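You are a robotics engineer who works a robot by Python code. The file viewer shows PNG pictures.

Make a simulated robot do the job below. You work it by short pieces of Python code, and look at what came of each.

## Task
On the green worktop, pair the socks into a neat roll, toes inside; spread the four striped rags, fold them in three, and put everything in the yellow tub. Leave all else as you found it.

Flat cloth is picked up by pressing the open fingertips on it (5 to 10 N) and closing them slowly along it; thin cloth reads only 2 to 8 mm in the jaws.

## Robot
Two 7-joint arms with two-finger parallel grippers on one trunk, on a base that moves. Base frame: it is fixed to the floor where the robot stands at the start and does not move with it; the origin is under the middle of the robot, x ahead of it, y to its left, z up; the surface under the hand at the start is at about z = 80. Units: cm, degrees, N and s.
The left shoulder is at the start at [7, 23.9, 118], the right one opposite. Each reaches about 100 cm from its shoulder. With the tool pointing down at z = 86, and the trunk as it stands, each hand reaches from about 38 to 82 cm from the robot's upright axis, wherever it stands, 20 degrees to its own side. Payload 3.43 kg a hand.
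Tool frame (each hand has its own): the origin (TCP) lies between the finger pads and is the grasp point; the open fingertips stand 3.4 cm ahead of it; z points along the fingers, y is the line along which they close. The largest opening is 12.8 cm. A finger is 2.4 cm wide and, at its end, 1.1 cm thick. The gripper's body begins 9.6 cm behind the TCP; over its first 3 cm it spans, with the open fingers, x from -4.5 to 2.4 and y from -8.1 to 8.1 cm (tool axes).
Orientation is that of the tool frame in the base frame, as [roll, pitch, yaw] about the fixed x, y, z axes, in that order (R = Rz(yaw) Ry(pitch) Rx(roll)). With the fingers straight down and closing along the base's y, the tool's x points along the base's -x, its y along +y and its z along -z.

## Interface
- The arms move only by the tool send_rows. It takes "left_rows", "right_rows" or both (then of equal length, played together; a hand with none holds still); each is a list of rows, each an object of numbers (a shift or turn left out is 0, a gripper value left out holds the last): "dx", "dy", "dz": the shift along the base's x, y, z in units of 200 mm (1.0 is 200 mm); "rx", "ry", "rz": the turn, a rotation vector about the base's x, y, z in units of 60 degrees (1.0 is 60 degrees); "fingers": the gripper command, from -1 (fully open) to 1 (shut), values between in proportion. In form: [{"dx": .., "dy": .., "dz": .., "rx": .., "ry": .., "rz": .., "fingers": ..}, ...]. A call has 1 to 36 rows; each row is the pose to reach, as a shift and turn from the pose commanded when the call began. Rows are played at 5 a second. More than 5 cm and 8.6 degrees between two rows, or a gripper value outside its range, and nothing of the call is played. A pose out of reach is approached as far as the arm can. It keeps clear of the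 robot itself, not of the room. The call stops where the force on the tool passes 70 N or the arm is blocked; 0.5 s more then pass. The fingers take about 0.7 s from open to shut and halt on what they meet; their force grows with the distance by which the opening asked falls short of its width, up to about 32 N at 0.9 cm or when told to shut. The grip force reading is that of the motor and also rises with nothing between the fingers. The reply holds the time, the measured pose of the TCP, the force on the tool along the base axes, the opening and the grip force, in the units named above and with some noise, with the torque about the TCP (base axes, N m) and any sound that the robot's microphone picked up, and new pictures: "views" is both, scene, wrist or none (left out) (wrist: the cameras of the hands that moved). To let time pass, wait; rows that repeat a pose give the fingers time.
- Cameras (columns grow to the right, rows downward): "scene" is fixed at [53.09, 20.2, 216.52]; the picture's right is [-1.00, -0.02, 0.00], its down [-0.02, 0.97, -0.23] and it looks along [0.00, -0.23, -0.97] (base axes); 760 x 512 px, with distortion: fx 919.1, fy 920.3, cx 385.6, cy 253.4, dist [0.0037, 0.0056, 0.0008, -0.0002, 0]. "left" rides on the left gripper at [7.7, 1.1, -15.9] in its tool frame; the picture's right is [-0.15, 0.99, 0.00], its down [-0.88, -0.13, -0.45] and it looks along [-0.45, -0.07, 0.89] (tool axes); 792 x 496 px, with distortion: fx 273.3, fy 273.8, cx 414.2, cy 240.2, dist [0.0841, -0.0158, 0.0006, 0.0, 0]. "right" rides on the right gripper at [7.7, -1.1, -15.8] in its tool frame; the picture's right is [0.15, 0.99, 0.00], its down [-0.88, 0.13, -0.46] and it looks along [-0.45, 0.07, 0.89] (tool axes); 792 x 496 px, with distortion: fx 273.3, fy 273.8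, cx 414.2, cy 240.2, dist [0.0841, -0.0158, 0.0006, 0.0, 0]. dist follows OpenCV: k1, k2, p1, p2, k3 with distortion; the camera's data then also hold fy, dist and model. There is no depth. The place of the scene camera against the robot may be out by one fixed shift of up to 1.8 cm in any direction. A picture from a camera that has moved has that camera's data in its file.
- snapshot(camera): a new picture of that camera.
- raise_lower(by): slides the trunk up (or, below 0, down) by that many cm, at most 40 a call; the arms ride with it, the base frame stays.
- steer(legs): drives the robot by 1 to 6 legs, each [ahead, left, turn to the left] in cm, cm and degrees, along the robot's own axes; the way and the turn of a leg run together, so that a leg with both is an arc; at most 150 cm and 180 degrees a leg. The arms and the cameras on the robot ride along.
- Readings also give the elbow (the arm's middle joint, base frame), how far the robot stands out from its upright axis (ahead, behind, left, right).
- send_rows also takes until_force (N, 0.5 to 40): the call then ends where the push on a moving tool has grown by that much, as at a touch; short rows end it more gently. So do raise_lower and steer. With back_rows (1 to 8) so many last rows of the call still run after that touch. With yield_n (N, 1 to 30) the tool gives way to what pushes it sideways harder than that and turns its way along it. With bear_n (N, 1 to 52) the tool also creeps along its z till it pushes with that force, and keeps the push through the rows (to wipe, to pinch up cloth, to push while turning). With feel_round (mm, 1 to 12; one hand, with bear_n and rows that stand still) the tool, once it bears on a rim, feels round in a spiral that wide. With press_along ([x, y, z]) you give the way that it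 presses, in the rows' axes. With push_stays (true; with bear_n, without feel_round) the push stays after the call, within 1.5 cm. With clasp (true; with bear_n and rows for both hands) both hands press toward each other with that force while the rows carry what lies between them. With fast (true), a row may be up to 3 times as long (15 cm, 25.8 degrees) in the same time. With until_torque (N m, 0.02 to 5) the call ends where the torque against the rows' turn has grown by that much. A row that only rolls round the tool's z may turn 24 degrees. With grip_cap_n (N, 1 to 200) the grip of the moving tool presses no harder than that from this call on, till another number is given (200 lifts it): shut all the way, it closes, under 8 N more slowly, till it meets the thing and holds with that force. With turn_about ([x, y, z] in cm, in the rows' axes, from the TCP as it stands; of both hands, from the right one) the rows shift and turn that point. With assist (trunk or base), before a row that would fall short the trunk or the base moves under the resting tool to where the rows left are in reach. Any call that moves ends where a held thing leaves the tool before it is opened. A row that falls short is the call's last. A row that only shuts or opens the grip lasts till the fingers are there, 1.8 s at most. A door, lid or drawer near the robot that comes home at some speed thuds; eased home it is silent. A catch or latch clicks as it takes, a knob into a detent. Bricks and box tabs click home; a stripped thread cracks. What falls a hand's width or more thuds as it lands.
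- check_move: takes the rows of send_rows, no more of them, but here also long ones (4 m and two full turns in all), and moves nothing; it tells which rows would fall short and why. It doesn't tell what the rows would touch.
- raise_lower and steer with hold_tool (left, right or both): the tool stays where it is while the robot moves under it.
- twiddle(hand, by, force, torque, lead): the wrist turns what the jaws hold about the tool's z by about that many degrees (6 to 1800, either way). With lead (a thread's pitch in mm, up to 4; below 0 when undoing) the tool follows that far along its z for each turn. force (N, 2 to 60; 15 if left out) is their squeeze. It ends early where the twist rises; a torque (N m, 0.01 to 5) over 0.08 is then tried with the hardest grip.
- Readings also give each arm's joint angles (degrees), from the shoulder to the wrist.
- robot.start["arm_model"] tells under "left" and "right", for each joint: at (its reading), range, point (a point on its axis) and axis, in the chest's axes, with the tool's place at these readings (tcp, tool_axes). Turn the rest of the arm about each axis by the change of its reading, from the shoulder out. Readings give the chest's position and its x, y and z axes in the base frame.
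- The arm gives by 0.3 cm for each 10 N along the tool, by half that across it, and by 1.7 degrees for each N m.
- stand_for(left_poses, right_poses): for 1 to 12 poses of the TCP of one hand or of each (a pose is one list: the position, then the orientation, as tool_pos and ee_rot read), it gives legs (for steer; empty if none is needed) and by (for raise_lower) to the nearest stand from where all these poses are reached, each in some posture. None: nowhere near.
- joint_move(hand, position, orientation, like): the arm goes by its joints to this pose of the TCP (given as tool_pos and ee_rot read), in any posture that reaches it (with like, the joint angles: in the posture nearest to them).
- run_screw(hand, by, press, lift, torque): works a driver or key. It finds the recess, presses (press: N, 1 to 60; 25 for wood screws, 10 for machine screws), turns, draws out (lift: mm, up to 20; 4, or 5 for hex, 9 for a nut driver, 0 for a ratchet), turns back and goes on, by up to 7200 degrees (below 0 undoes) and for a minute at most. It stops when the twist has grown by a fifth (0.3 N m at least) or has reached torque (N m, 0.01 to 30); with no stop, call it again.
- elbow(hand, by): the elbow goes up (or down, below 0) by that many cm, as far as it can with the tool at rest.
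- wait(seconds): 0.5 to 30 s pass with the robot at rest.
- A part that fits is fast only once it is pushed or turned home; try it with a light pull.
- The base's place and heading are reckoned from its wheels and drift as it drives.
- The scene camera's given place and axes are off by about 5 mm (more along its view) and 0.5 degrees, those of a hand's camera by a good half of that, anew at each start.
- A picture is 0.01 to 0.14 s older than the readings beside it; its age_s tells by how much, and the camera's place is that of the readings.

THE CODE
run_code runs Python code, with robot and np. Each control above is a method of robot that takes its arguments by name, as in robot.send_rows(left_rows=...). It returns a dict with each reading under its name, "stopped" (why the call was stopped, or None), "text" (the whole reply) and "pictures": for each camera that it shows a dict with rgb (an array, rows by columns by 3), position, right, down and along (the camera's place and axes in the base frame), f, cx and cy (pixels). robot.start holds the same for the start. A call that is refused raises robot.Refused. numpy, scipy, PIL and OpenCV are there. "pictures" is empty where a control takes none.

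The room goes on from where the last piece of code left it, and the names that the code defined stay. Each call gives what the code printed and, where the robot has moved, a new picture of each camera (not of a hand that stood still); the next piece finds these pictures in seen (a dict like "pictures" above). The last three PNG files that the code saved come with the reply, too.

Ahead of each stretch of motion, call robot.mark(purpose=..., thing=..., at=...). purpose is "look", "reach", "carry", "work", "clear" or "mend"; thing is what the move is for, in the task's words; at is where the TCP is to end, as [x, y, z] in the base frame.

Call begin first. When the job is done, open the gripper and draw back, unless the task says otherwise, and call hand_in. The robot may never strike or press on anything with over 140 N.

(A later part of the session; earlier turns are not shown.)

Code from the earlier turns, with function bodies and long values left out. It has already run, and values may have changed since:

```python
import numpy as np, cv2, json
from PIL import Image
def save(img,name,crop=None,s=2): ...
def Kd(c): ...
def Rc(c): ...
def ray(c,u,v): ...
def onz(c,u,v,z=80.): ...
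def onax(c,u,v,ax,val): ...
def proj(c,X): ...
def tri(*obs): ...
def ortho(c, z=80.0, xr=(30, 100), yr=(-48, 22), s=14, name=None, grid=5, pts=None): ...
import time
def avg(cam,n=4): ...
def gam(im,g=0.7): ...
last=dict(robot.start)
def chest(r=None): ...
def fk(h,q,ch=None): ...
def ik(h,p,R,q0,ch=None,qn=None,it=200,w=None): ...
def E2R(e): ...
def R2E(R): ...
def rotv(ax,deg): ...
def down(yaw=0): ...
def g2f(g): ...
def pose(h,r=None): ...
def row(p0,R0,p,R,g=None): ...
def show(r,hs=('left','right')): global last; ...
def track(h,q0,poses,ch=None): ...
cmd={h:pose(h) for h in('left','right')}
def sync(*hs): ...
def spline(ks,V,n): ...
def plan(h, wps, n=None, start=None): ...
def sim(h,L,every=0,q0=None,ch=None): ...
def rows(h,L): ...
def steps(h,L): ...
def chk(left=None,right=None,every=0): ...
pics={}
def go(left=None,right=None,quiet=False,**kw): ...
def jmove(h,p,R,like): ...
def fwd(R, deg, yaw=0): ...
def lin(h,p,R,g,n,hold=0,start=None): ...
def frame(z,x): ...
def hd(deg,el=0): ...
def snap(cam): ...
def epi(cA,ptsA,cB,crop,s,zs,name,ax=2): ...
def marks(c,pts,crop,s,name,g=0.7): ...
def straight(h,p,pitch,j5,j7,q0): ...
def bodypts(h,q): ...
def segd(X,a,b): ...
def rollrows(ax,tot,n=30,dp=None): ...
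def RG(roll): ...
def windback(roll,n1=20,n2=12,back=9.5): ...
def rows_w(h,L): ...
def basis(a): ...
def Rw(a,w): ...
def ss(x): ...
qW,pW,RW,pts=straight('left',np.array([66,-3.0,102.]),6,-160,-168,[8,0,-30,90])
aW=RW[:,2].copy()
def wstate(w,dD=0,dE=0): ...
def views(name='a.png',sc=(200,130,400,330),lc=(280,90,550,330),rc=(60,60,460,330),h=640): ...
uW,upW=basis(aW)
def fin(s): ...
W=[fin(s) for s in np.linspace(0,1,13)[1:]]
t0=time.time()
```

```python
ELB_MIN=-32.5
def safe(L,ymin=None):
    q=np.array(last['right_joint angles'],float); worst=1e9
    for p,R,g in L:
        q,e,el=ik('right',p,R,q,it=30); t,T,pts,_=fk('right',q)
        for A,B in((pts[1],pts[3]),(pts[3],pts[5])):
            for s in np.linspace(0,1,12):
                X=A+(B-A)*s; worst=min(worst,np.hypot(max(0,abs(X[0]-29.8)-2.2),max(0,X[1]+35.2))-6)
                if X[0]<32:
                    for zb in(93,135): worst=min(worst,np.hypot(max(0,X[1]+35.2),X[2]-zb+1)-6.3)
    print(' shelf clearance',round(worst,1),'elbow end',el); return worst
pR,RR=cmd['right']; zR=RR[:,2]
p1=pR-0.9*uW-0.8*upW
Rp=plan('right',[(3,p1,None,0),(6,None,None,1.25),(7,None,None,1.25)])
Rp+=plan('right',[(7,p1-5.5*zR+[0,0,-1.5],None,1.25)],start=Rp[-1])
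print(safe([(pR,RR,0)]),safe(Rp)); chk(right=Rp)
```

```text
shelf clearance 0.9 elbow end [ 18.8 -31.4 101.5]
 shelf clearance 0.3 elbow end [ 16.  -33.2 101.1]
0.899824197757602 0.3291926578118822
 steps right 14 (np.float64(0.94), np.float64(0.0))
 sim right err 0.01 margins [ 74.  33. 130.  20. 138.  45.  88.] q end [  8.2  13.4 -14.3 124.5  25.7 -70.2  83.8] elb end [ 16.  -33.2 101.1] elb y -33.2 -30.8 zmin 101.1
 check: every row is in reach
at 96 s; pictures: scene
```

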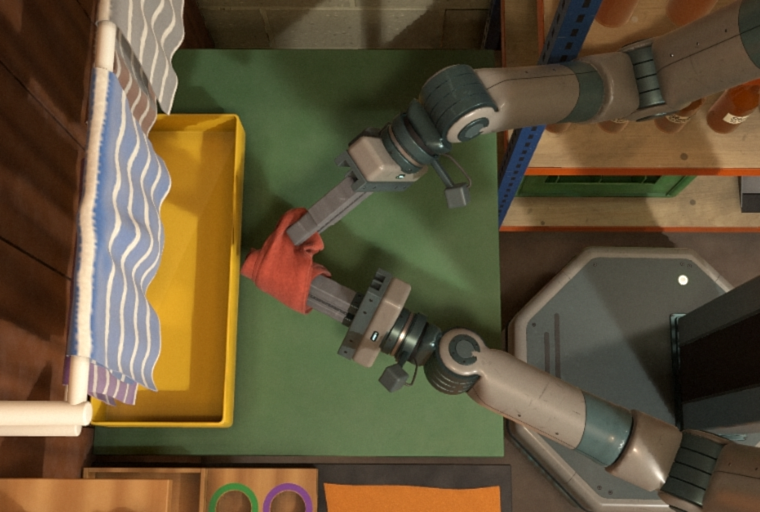

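```python
R1_=rotv([0,0,1],-4)@RR; R2_=rotv([0,0,1],-20)@RR
Rp=plan('right',[(3,p1+[0.2,-0.1,0],R1_,0),(6,None,None,1.25),(7,None,None,1.25)])
Rp+=plan('right',[(8,p1+5.2*uW+[0,0,0.3]-0.8*aW,R2_,1.25)],start=Rp[-1])
if safe(Rp)>0.7:
    chk(right=Rp)
    robot.mark(purpose='work',thing='socks',at=[float(v) for v in Rp[-1][0].round(1)])
    r=go(right=Rp)
    views(h=500,rc=(200,20,560,280),lc=(300,110,600,350))
```

```text
shelf clearance 1.5 elbow end [ 13.4 -25.2  99.7]
 steps right 15 (np.float64(0.88), np.float64(2.67))
 sim right err 0.01 margins [ 70.  26. 131.  19. 141.  44.  79.] q end [  4.5   2.5 -13.1 124.8   1.1 -70.8  93. ] elb end [ 13.4 -25.2  99.7] elb y -30.7 -25.2 zmin 99.7
 check: every row is in reach
t 101.6 stopped: None chest [0.35, -0.05, 142.05]
  R [60.22, -13.49, 105.35] [122.0, -0.2, 102.6] F [0.9, 2.2, -1.7] gap 1.25 gf 0.1 q [3.7, 2.2, -12.6, 125.5, 1.8, -70.5, 91.9] elb [13.0, -24.8, 99.6]
   right joints allow a turn about the tool's z of : [30.0, -360.0]
at 103 s; pictures: scene, right, left, a.png
```

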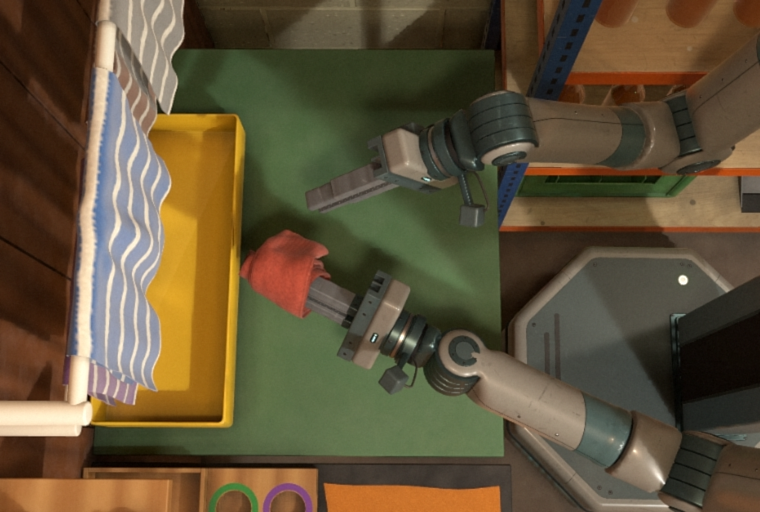

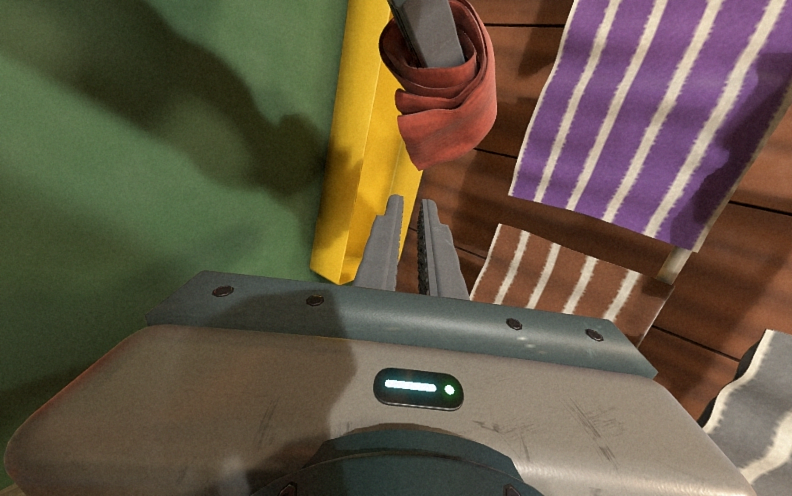

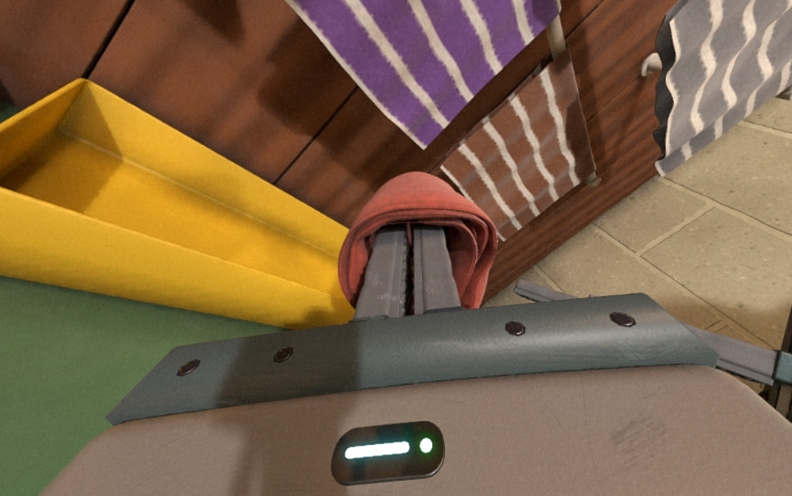

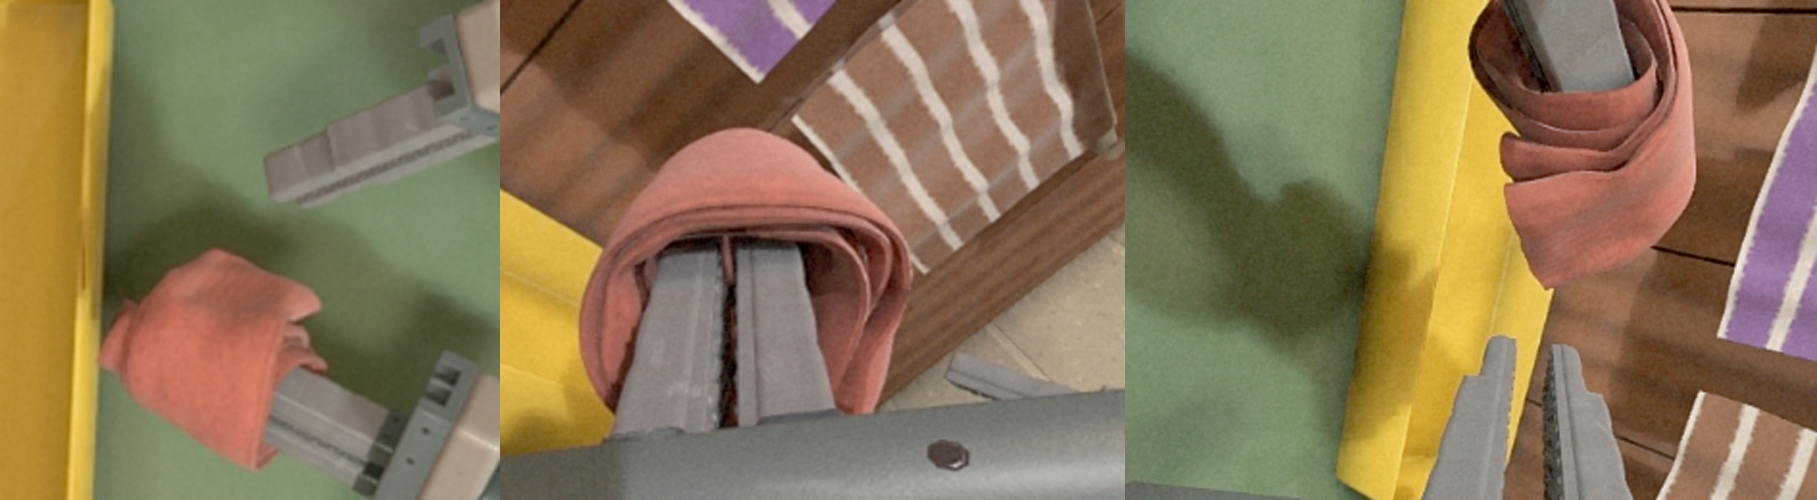

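```python
Sx=avg('scene',2); Rx=avg('right',2)
a_=cv2.resize(gam(Rx['rgb'],.6)[0:190,350:520],None,fx=4,fy=4,interpolation=cv2.INTER_CUBIC)
b_=cv2.resize(gam(Sx['rgb'],.6)[220:328,230:340],(774,760),interpolation=cv2.INTER_CUBIC)
Image.fromarray(np.hstack([a_,b_])).save('a.png')
def rel(X): d=np.array(X)-pW; return np.round([d@aW,d@uW,d@upW],1)
for sp,rp in(((328,253),(399,115)),((285,230),(417,170)),((330,277),(383,35))):
    X,e=tri((Sx,*sp),(Rx,*rp)); print(X,e,rel(X))
for sp in((240,270),(246,256),(303,317),(310,280),(252,285)): print(sp,rel(onz(Sx,*sp,103)))
```

```text
[ 60.92  -6.98 101.77] [0.34, 0.34] [-3.   5.7 -0.1]
[ 66.75 -10.13 100.8 ] [0.37, 0.37] [ 3.5  6.2 -1.7]
[ 60.26  -3.67 100.33] [0.93, 0.93] [-5.1  3.  -1.3]
(240, 270) [ 6.2 -1.   0.3]
(246, 256) [6.4 0.9 0.3]
(303, 317) [-3.7 -3.   1.2]
(310, 280) [-2.3  1.6  1.1]
(252, 285) [ 3.9 -2.1  0.5]
at 108 s; pictures: a.png
```

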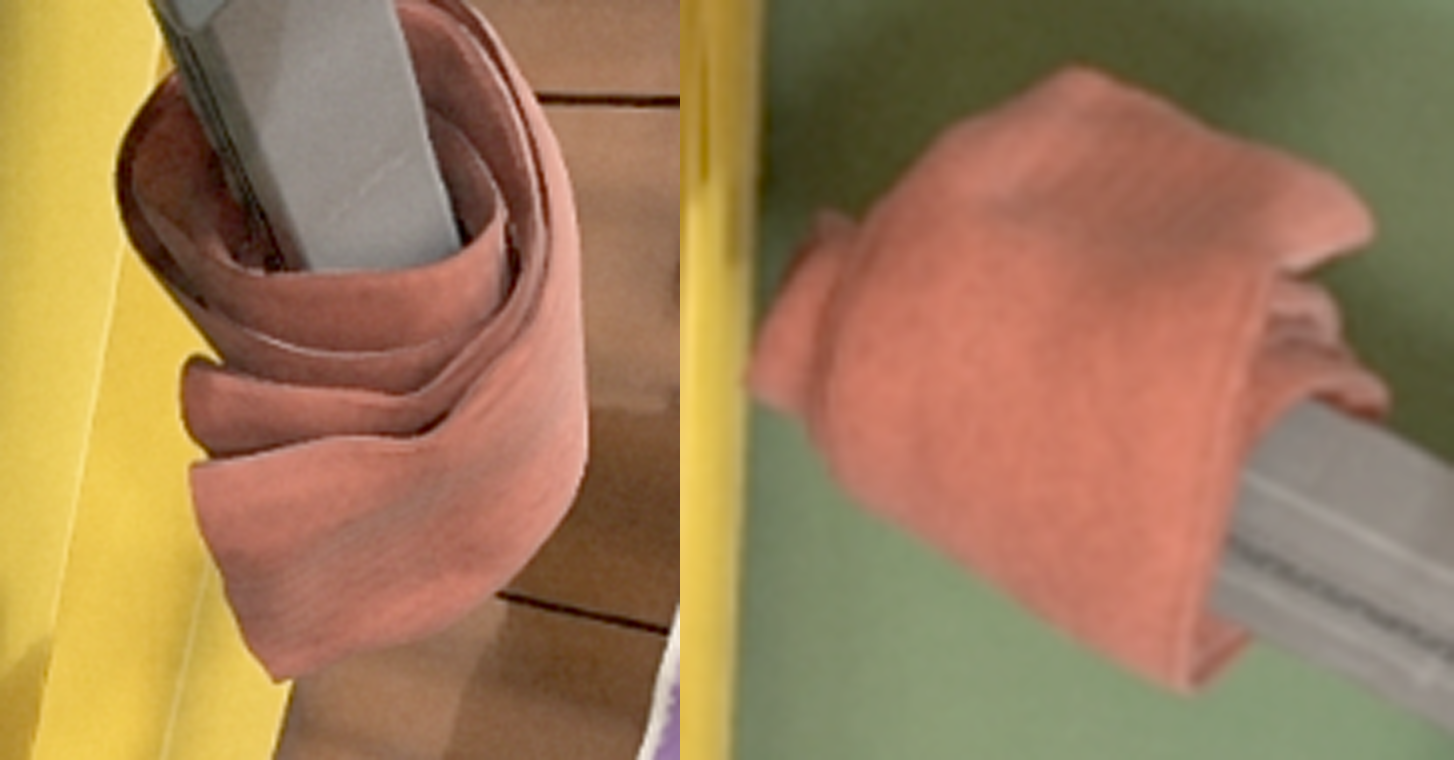

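```python
aD=hd(-24,-22); uD=hd(-114); tipD=np.array([60,-4,82.9]); pD=tipD-3.4*aD
Lp=plan('left',[(14,pD-6.0*uD+[0,0,8.0],Rw(hd(-24,-17),505),0),(18,pD-2.8*uD+[0,0,3.3],Rw(aD,505),0),(23,pD+[0,0,0.3],None,0)])
Rpin=fwd(down(0),8); nose=tipD+1.75*hd(-24); nose[2]=80
Rp=plan('right',[(12,[61,-15,98],fwd(down(-15),30,5),0.3),(23,nose+[0.2,-2.5,11],Rpin,0)])
chk(Lp,Rp); safe(Rp)
def mind(Lp,Rp):
    ql=np.array(last['left_joint angles']);qr=np.array(last['right_joint angles']); m=[]
    for (p,R,g),(p2,R2,g2) in zip(Lp,Rp):
        ql,_,_=ik('left',p,R,ql,it=20); qr,_,_=ik('right',p2,R2,qr,it=20)
        A=bodypts('left',ql);B=bodypts('right',qr); m.append(np.linalg.norm(A[:,None]-B[None],axis=2).min())
    return np.round(m,0)
print(mind(Lp,Rp))
```

```text
steps left 23 (np.float64(1.63), np.float64(9.15))
 sim left err 0.01 margins [ 60.  16. 124.  44.  96.  91.   9.] q end [ -5.6  -7.4 -18.5  87.4   7.7 -17.4 127.3] elb end [ 5.8 17.3 99.7] elb y 17.3 22.4 zmin 99.2
 steps right 23 (np.float64(1.27), np.float64(7.68))
 sim right err 0.01 margins [ 71.  26. 104.  20. 140.  16.  81.] q end [ 34.6   9.1 -43.   85.1  24.5 -99.1  41.7] elb end [ 33.  -28.6 108.4] elb y -36.6 -25.6 zmin 99.7
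 check: every row is in reach
 shelf clearance -6.0 elbow end [ 33.  -28.6 108.4]
[ 8.  7.  7.  7.  7.  8.  8.  9.  9. 10. 11. 12. 12. 12. 11. 10.  9.  8.
  7.  6.  5.  4.  4.]
at 111 s; pictures: scene
```

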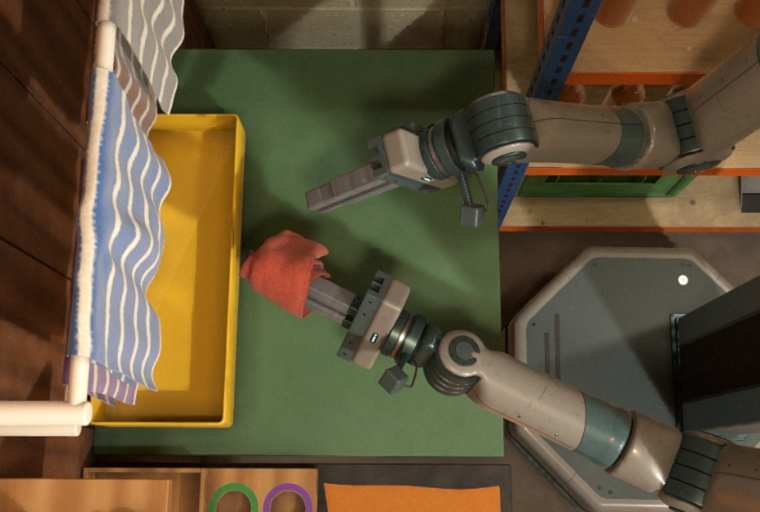

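```python
robot.mark(purpose='carry',thing='socks',at=[57,-2,84])
r=robot.steer(legs=[[0,9,-10]]); show(r); sync(); print(r['robot x, y, heading'],r['chest axes'])
```

```text
t 113.3 stopped: None chest [1.08, 8.76, 142.05]
  L [65.2, -5.69, 102.09] [83.3, -35.0, 59.4] F [1.5, -0.3, 0.7] gap 0.42 gf 32.1 q [4.6, -3.0, -23.7, 90.4, 69.6, -0.7, 164.3] elb [17.6, 26.6, 99.8]
  R [57.68, -15.02, 105.35] [122.0, -0.2, 92.4] F [0.3, 2.4, -1.3] gap 1.25 gf 0.1 q [3.7, 2.2, -12.5, 125.5, 1.9, -70.5, 91.9] elb [9.2, -17.8, 99.6]
[0.78, 9.45, -10.2] [[0.9844, -0.1759, -0.0025], [0.1759, 0.9844, 0.0009], [0.0023, -0.0014, 1.0]]
at 114 s; pictures: scene, right, left
```

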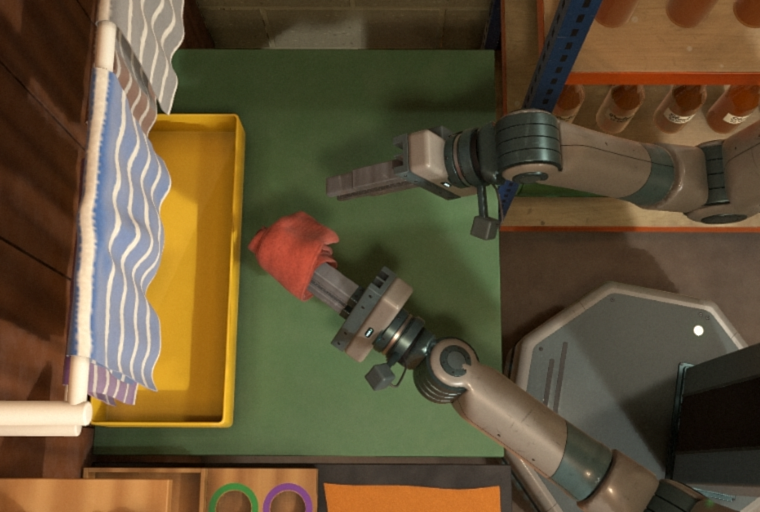

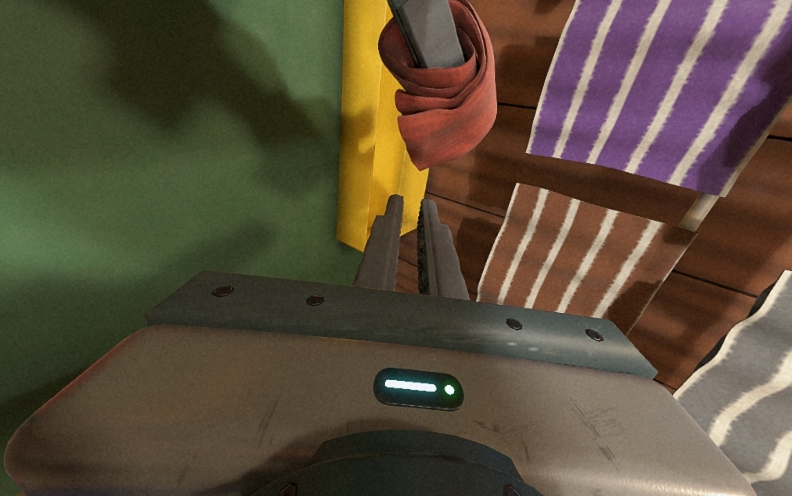

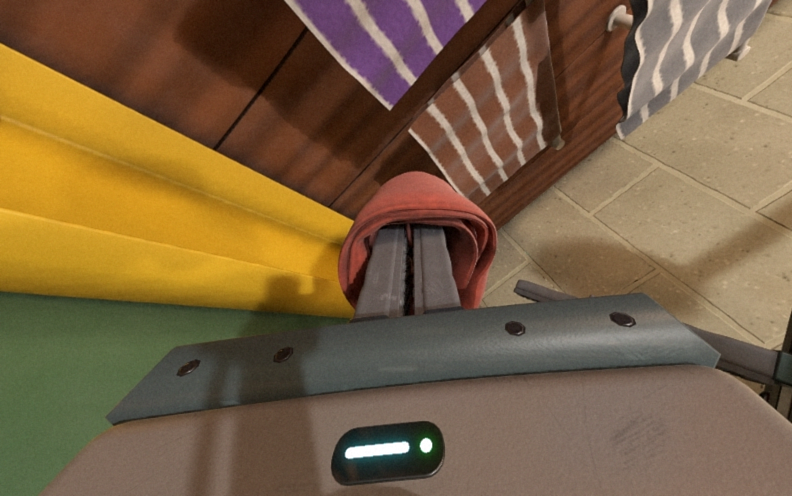

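```python
Sx=seen['scene']; pR,RR=pose('right')
cs=[pR+RR@np.array(v) for v in([1.2,1.75,3.4],[-1.2,1.75,3.4],[1.2,-1.75,3.4])]
uv=proj(Sx,cs); marks(Sx,uv,(310,160,390,220),8,'a.png')
aD=hd(-35,-22); uD=hd(-125); tipD=np.array([60,-3,82.9]); pD=tipD-3.4*aD
Lp=plan('left',[(16,pD-6.0*uD+[0,0,8.0],Rw(hd(-35,-17),505),0),(20,pD-2.8*uD+[0,0,3.3],Rw(aD,505),0),(25,pD+[0,0,0.3],None,0)])
Rpin=fwd(down(-35),8,-20); nose=tipD+1.75*hd(-35); nose[2]=80
Rp=plan('right',[(13,[59,-14,99],fwd(down(-50),32,-10),0.3),(25,nose+[0.3,-2.5,11],Rpin,0)])
chk(Lp,Rp); safe(Rp); print(mind(Lp,Rp))
```

```text
steps left 25 (np.float64(1.64), np.float64(7.93))
 sim left err 0.01 margins [ 61.  20. 124.  44.  95.  91.   9.] q end [ -4.7  -2.8 -19.6  88.7  11.7 -18.1 128. ] elb end [10.7 28.1 99.3] elb y 26.8 33.0 zmin 99.2
 steps right 25 (np.float64(1.23), np.float64(4.87))
 sim right err 0.01 margins [ 71.  23. 113.  20. 152.  13.  81.] q end [ 3.220e+01 -1.000e-01 -3.400e+01  8.040e+01  1.230e+01 -1.016e+02
  5.870e+01] elb end [ 28.3 -18.5 107.3] elb y -24.0 -18.3 zmin 99.7
 check: every row is in reach
 shelf clearance 7.2 elbow end [ 28.3 -18.5 107.3]
[ 8.  7.  7.  8.  8.  8.  8.  9. 10. 10. 11. 12. 12. 13. 13. 12. 11. 10.
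  9.  8.  7.  6.  5.  5.  5.]
at 114 s; pictures: scene, a.png
```

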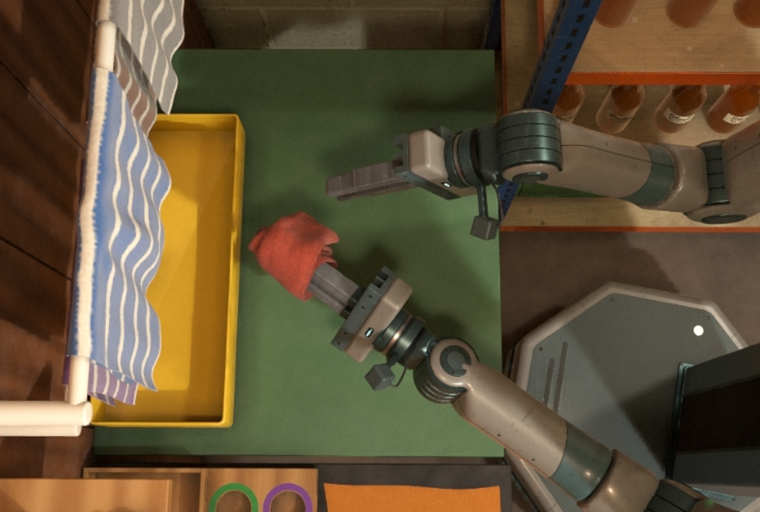

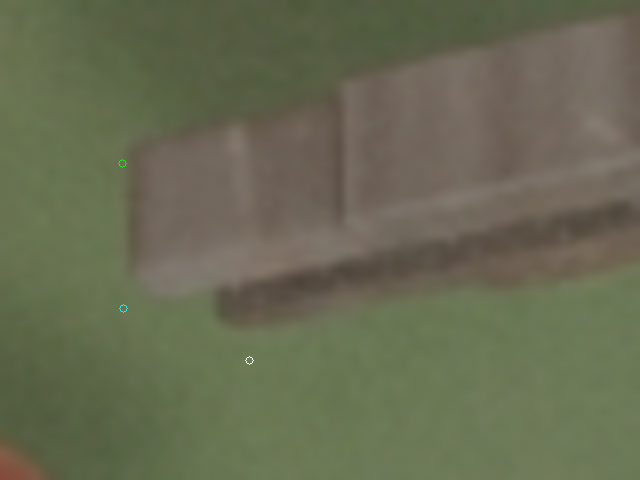

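```python
SOFF=np.array([0.1,0.45,0])
_snap=snap
def snap(cam):
    c=dict(robot.snapshot(camera=cam)['pictures'][cam])
    if cam=='scene': c['position']=c['position']+SOFF
    return c
robot.mark(purpose='carry',thing='socks',at=[float(v) for v in pD.round(1)])
r=go(Lp,Rp)
views(h=500,sc=(260,200,440,380),rc=(280,60,640,320),lc=(270,110,570,350))
```

```text
t 119.2 stopped: None chest [1.17, 8.87, 142.01]
  L [57.43, -1.07, 84.52] [-125.4, -49.5, -96.8] F [1.0, 0.4, 0.8] gap 0.42 gf 31.8 q [-5.9, -4.6, -17.2, 89.9, 16.4, -19.2, 120.8] elb [9.8, 27.2, 99.3]
  R [61.74, -6.43, 90.98] [178.0, 7.6, 145.0] F [-1.3, 0.4, -0.4] gap 0.0 gf 24.9 q [31.7, 0.1, -33.9, 82.0, 12.2, -102.4, 58.7] elb [28.2, -18.5, 107.0]
   left joints allow a turn about the tool's z of : [360.0, -20.0]
   right joints allow a turn about the tool's z of : [60.0, -270.0]
at 121 s; pictures: scene, right, left, a.png
```

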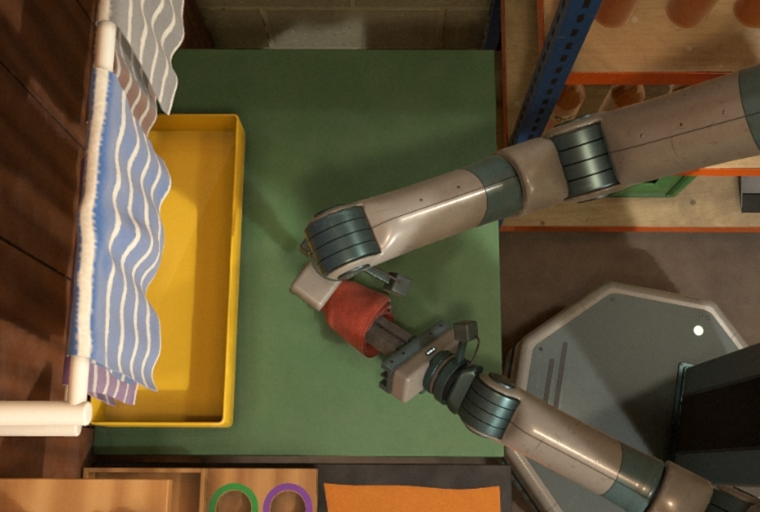

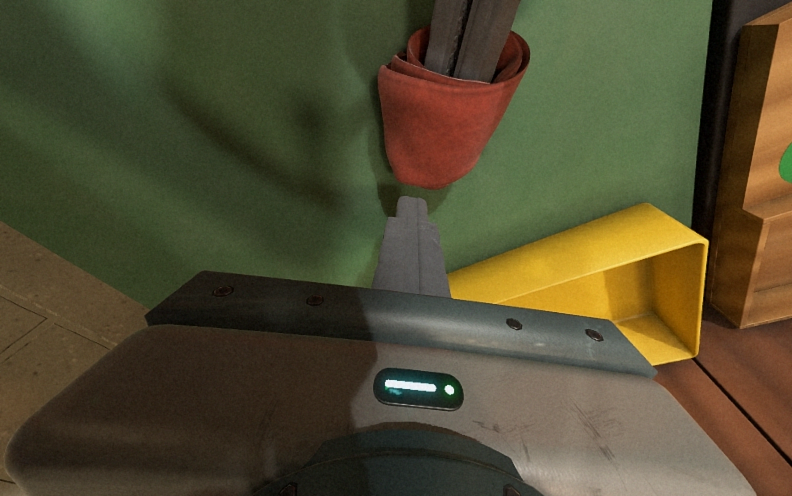

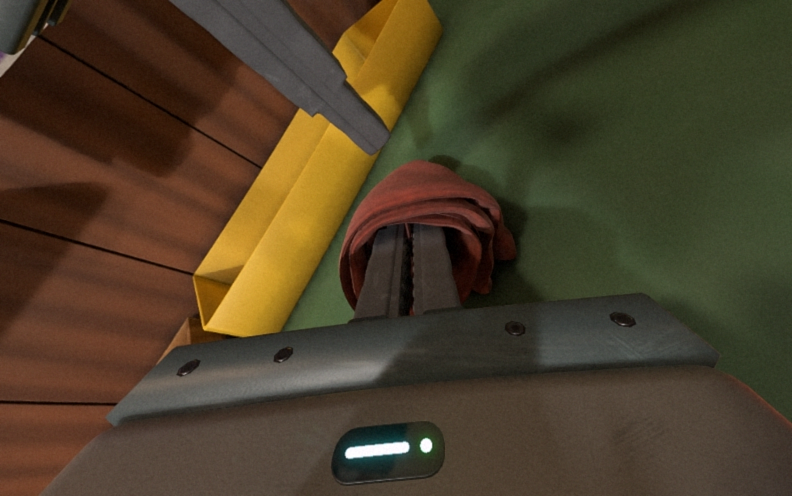

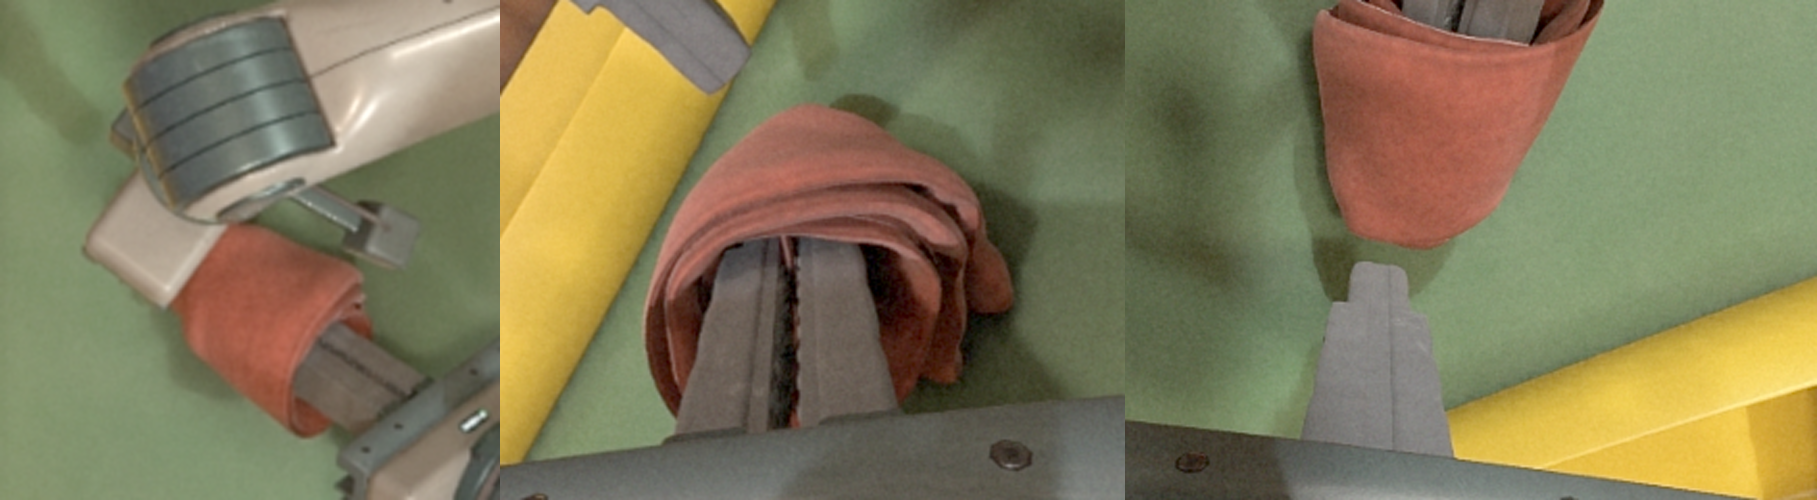

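```python
pL,RL=pose('left'); tipL=pL+3.4*RL[:,2]; print(tipL)
print('nose far edge',onz(pics['right'],430,189,83.2).round(1),(onz(pics['right'],430,189,83.2)-tipL)@hd(-35))
Rpin=fwd(down(-35),-7,-35); zp=Rpin[:,2]
tp=tipL+1.95*hd(-35); tp[2]=80.6; pPin=tp-3.4*zp
Rp=plan('right',[(6,pPin-5.6*zp,Rpin,0)]); Rp2=lin('right',pPin,None,0,10,start=Rp[-1])
chk(right=Rp+Rp2); safe(Rp+Rp2)
```

```text
[60.00460973 -2.88527567 83.24087571]
nose far edge [62.6 -5.2 83.2] 3.4663415972654117
 steps right 16 (np.float64(0.56), np.float64(3.27))
 sim right err 0 margins [ 99.  18. 114.  53. 144.  12. 114.] q end [ 37.4  -5.4 -30.   55.4  19.4 -95.2  52.7] elb end [ 31.9 -15.2 110. ] elb y -18.2 -15.2 zmin 107.5
 check: every row is in reach
 shelf clearance 11.1 elbow end [ 31.9 -15.2 110. ]
at 122 s; pictures: scene
```

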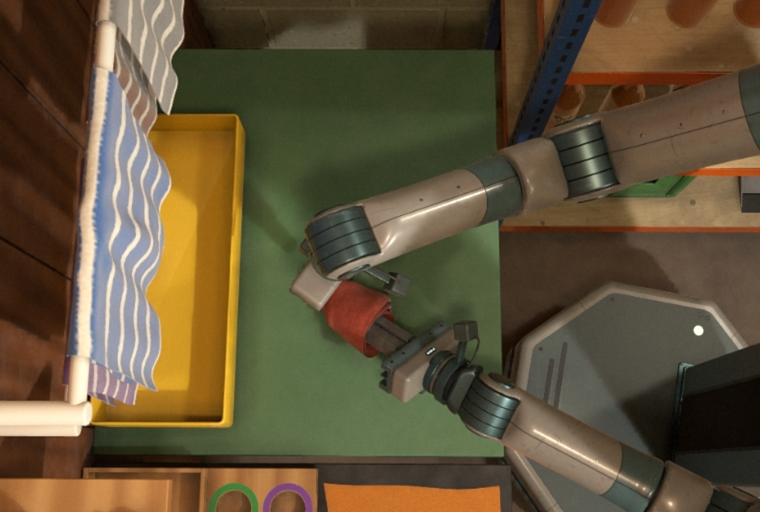

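```python
robot.mark(purpose='work',thing='socks',at=[float(v) for v in pPin.round(1)])
Lp=plan('left',[(6,cmd['left'][0]+[0,0,-0.5],None,0)])
r=go(Lp,Rp)
r=go(right=lin('right',pPin,None,0,11),until_force=9)
views(h=500,sc=(260,200,440,380),rc=(280,30,600,290),lc=(270,110,570,350))
```

```text
t 123.3 stopped: None chest [1.2, 8.89, 142.01]
  L [57.4, -1.04, 84.02] [-125.4, -49.5, -96.7] F [0.9, 0.3, 0.0] gap 0.42 gf 31.6 q [-5.8, -4.4, -17.4, 89.0, 16.7, -18.3, 120.7] elb [9.9, 27.3, 99.3]
  R [62.44, -4.54, 89.54] [179.9, -6.8, 145.0] F [-1.0, -0.4, 0.7] gap 0.0 gf 25.2 q [37.7, -4.4, -29.0, 65.4, 20.0, -104.4, 54.8] elb [32.2, -16.1, 110.1]
   left joints allow a turn about the tool's z of : [360.0, -20.0]
   right joints allow a turn about the tool's z of : [80.0, -250.0]
t 126.4 stopped: None chest [1.18, 8.88, 142.01]
  R [62.22, -4.34, 84.25] [-180.0, -6.8, 144.9] F [6.4, -3.6, 4.3] gap 0.0 gf 25.5 q [36.9, -5.2, -29.6, 57.4, 18.8, -96.3, 52.9] elb [31.7, -15.3, 109.7]
   right joints allow a turn about the tool's z of : [80.0, -240.0]
at 128 s; pictures: scene, right, left, a.png
```

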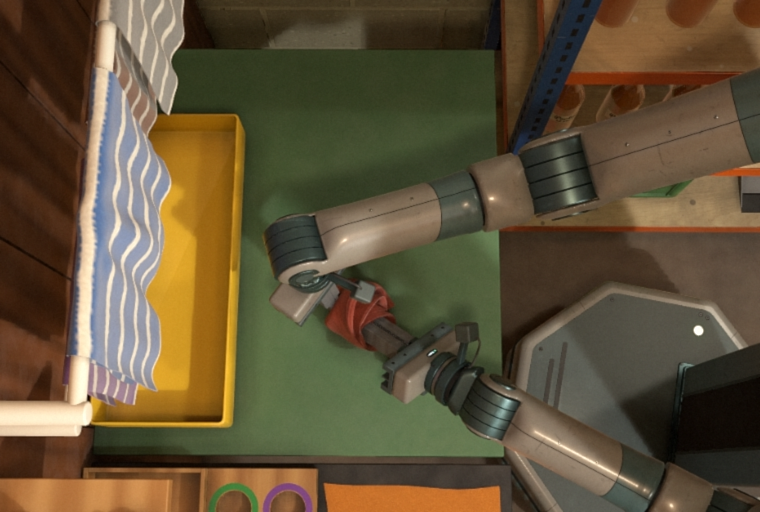

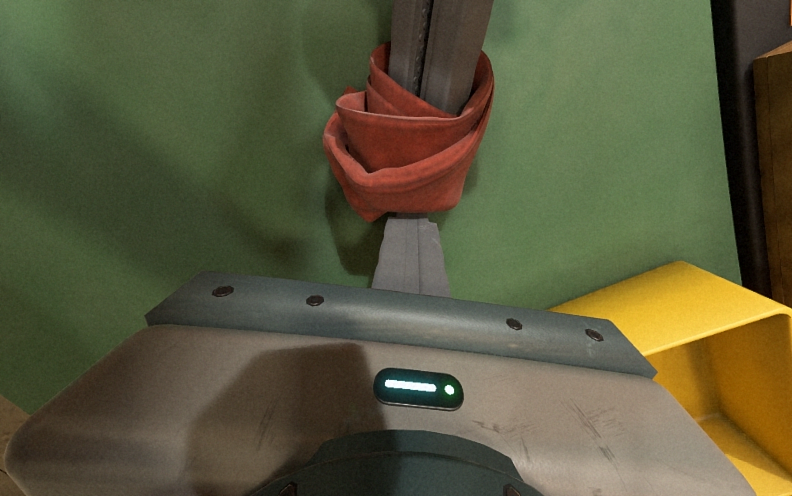

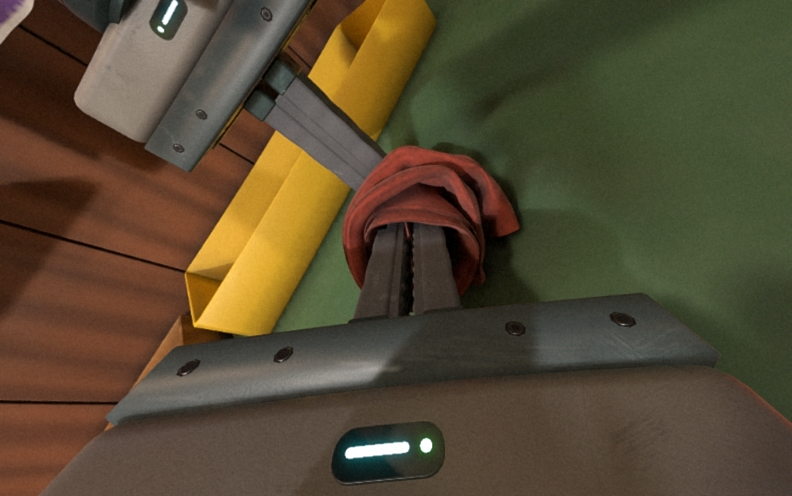

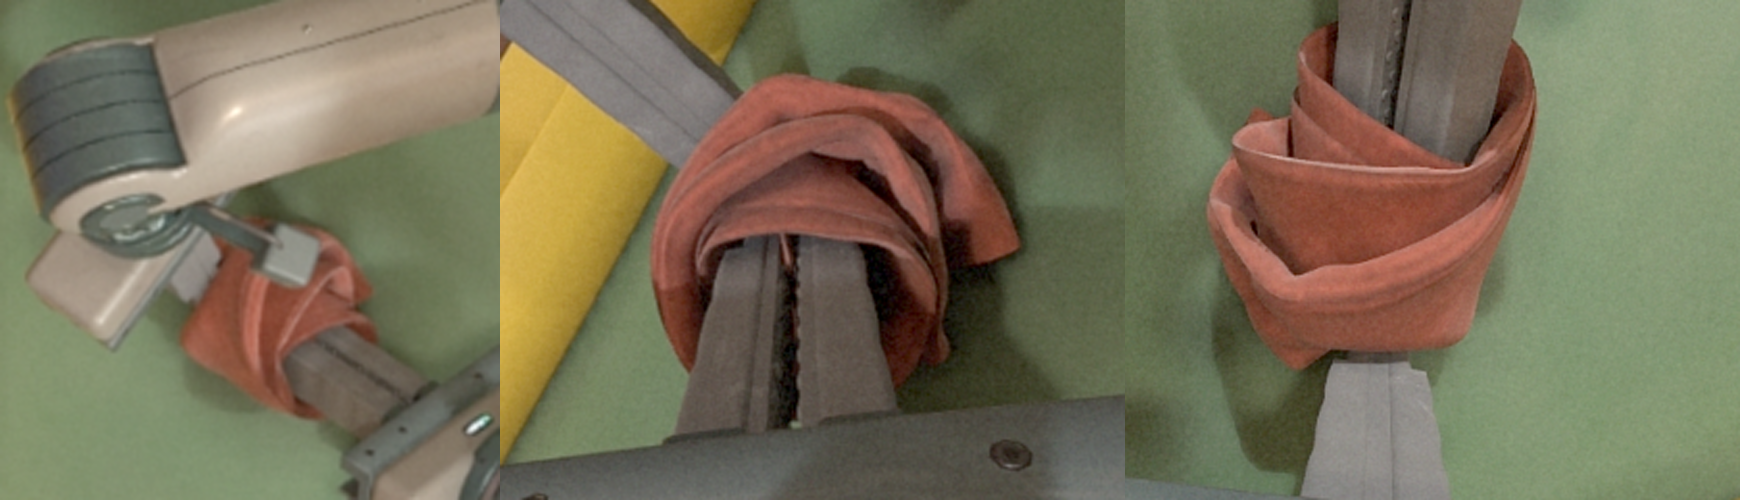

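```python
robot.mark(purpose='clear',thing='socks',at=[50,4,88])
pL=cmd['left'][0].copy()
Lp=plan('left',[(3,pL-0.3*aD,None,1.2),(4,None,None,1.2),(11,pL-4.0*aD+[0,0,-0.4],None,1.2)])
Rp=plan('right',[(4,cmd['right'][0]+[0,0,-0.2],None,0),(11,None,None,0)])
r=go(Lp,Rp)
views(h=500,sc=(260,200,440,380),rc=(280,30,600,290),lc=(270,110,570,350))
```

```text
t 131.6 stopped: None chest [1.17, 8.9, 142.01]
  L [54.37, 1.05, 85.04] [-125.3, -49.4, -96.9] F [0.8, -0.1, -0.3] gap 1.14 gf 0.0 q [-10.6, -2.8, -17.2, 95.6, 17.2, -20.0, 120.1] elb [6.6, 29.1, 99.5]
  R [61.97, -4.09, 83.79] [-179.9, -7.1, 144.9] F [-0.3, 0.1, -0.1] gap 0.0 gf 25.3 q [36.7, -5.5, -29.6, 56.7, 18.8, -95.8, 52.9] elb [31.7, -15.1, 109.7]
   left joints allow a turn about the tool's z of : [360.0, -30.0]
   right joints allow a turn about the tool's z of : [80.0, -240.0]
at 132 s; pictures: scene, right, left, a.png
```

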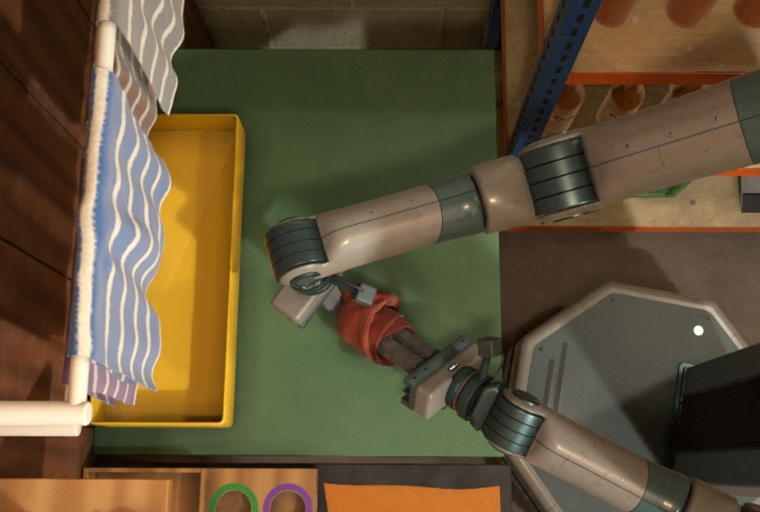

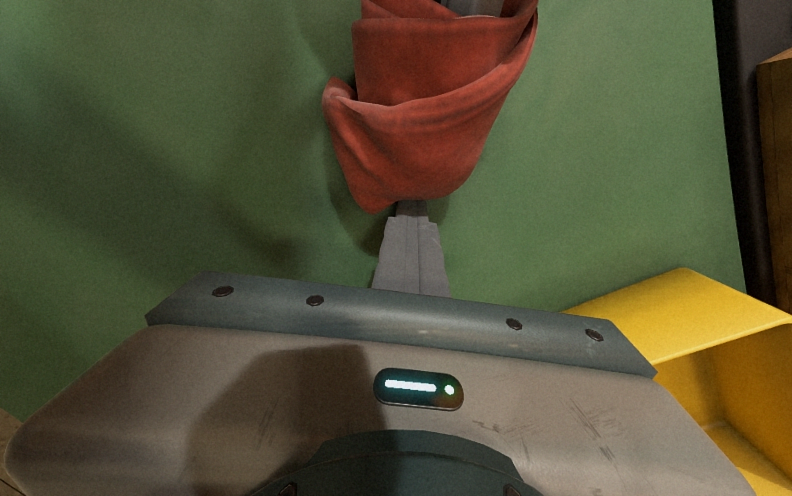

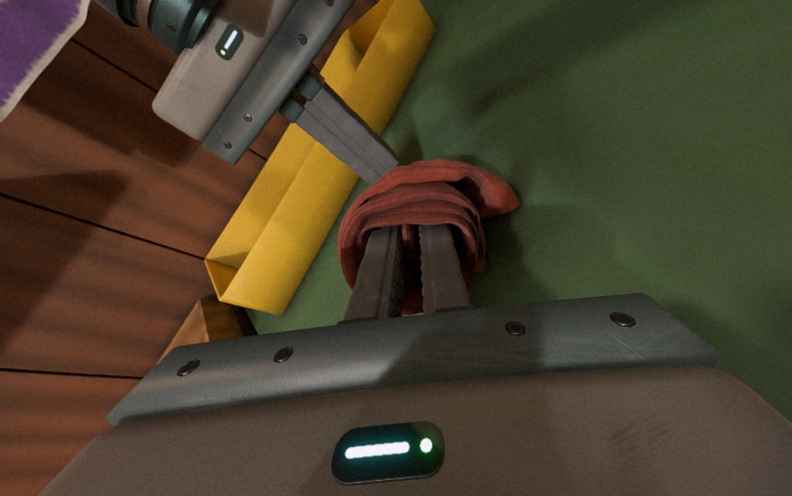

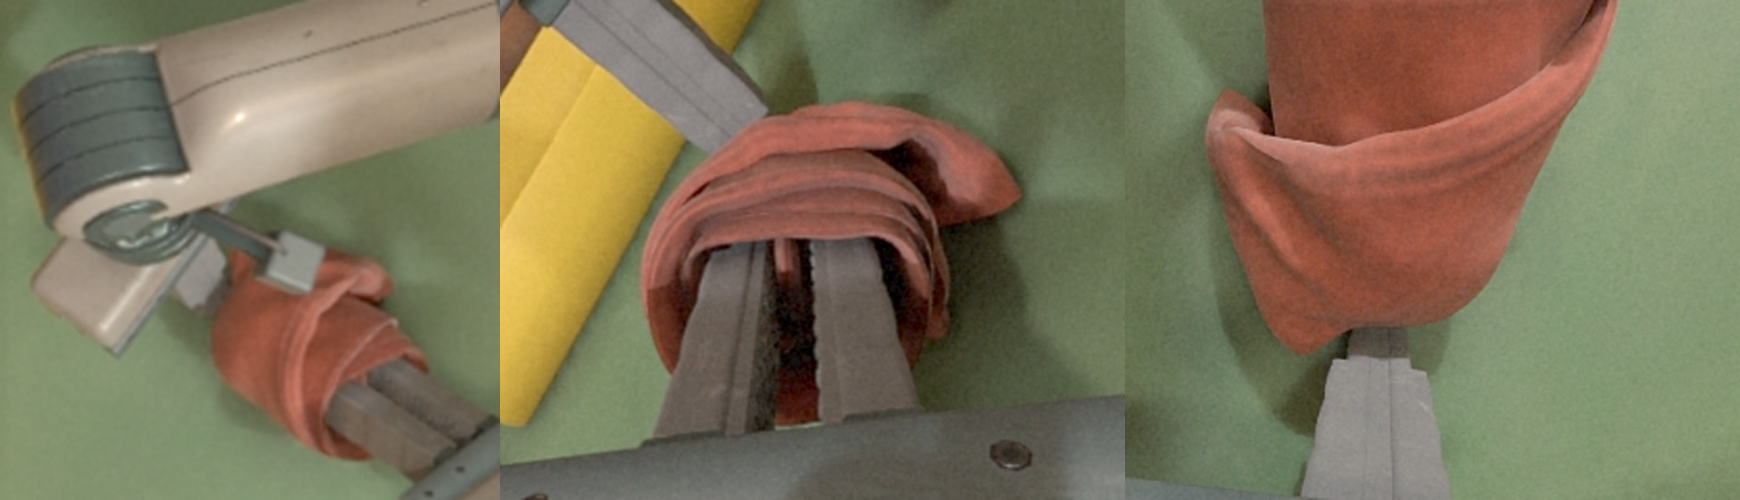

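```python
pL,RL=cmd['left']; xL=RL[:,0]; zL=RL[:,2]
Sx=snap('scene'); Lx=snap('left')
for sp in((412,328),(393,366),(408,333),(385,362)):
    for z in(84.5,87): X=onz(Sx,*sp,z); print(sp,z,(RL.T@(X-pL)).round(1))
Rs=frame(-xL,-zL); pSt=pL-6.9*zL+1.1*xL
pR=cmd['right'][0]
Rp=plan('right',[(4,pR+[0.3,-0.3,6],None,1.0),(13,pSt+7.5*xL+1.5*zL,Rs,5.5),(15,pSt+5.5*xL,Rs,5.5)])
Rp2=lin('right',pSt,None,5.4,6,start=Rp[-1])
print(pSt.round(1),Rs[:,2].round(2)); chk(right=Rp+Rp2); safe(Rp+Rp2)
```

```text
(412, 328) 84.5 [ 0.6  3.8 -2.7]
(412, 328) 87 [ 2.2  2.3 -3.8]
(393, 366) 84.5 [-3.2 -0.9 -3.7]
(393, 366) 87 [-1.5 -2.4 -4.8]
(408, 333) 84.5 [ 0.1  3.1 -2.7]
(408, 333) 87 [ 1.7  1.5 -3.8]
(385, 362) 84.5 [-2.9 -1.4 -2.5]
(385, 362) 87 [-1.2 -2.8 -3.6]
[49.1  3.9 88.5] [ 0.08  0.65 -0.76]
 steps right 21 (np.float64(2.01), np.float64(6.3))
 sim right err 0.01 margins [ 75.  18. 118.  42. 122.   8. 116.] q end [  9.2  -5.4 -12.7  95.3  36.9 -95.9  52.3] elb end [ 14.  -13.  100.5] elb y -17.7 -13.0 zmin 100.5
 check: every row is in reach
 shelf clearance 11.6 elbow end [ 14.  -13.  100.5]
at 132 s; pictures: scene
```

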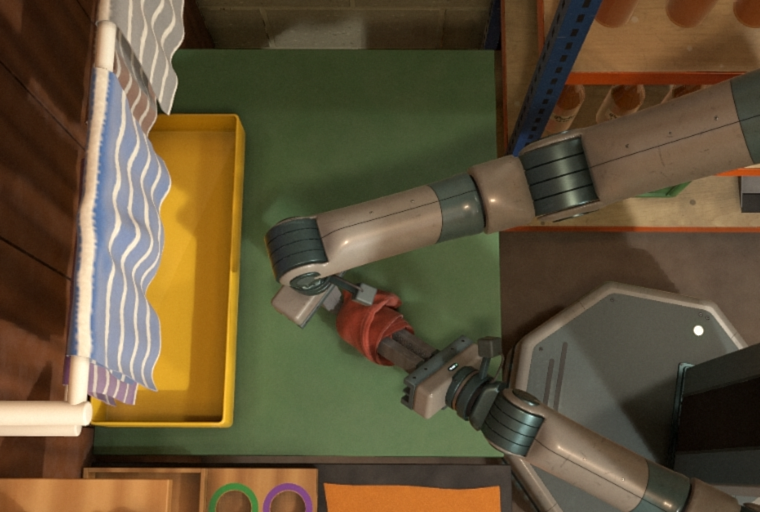

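```python
pSt=pL-6.4*zL+1.1*xL
Rp=plan('right',[(4,pR+[0.3,-0.3,6],None,1.0),(13,pSt+7.5*xL+1.5*zL,Rs,5.6),(15,pSt+6.0*xL,Rs,5.6)])
robot.mark(purpose='mend',thing='socks',at=[float(v) for v in pSt.round(1)])
r=go(right=Rp)
views(h=500,sc=(280,220,460,400),rc=(270,90,570,330),lc=(270,60,570,330))
```

```text
t 135.0 stopped: None chest [1.05, 8.89, 142.03]
  R [48.99, -0.2, 92.88] [145.2, -21.9, 145.1] F [-0.3, -0.5, -0.1] gap 5.49 gf 0.1 q [11.3, 0.4, -13.3, 102.4, 43.6, -100.9, 58.3] elb [14.8, -17.5, 100.7]
   right joints allow a turn about the tool's z of : [40.0, -260.0]
at 135 s; pictures: scene, right, a.png
```

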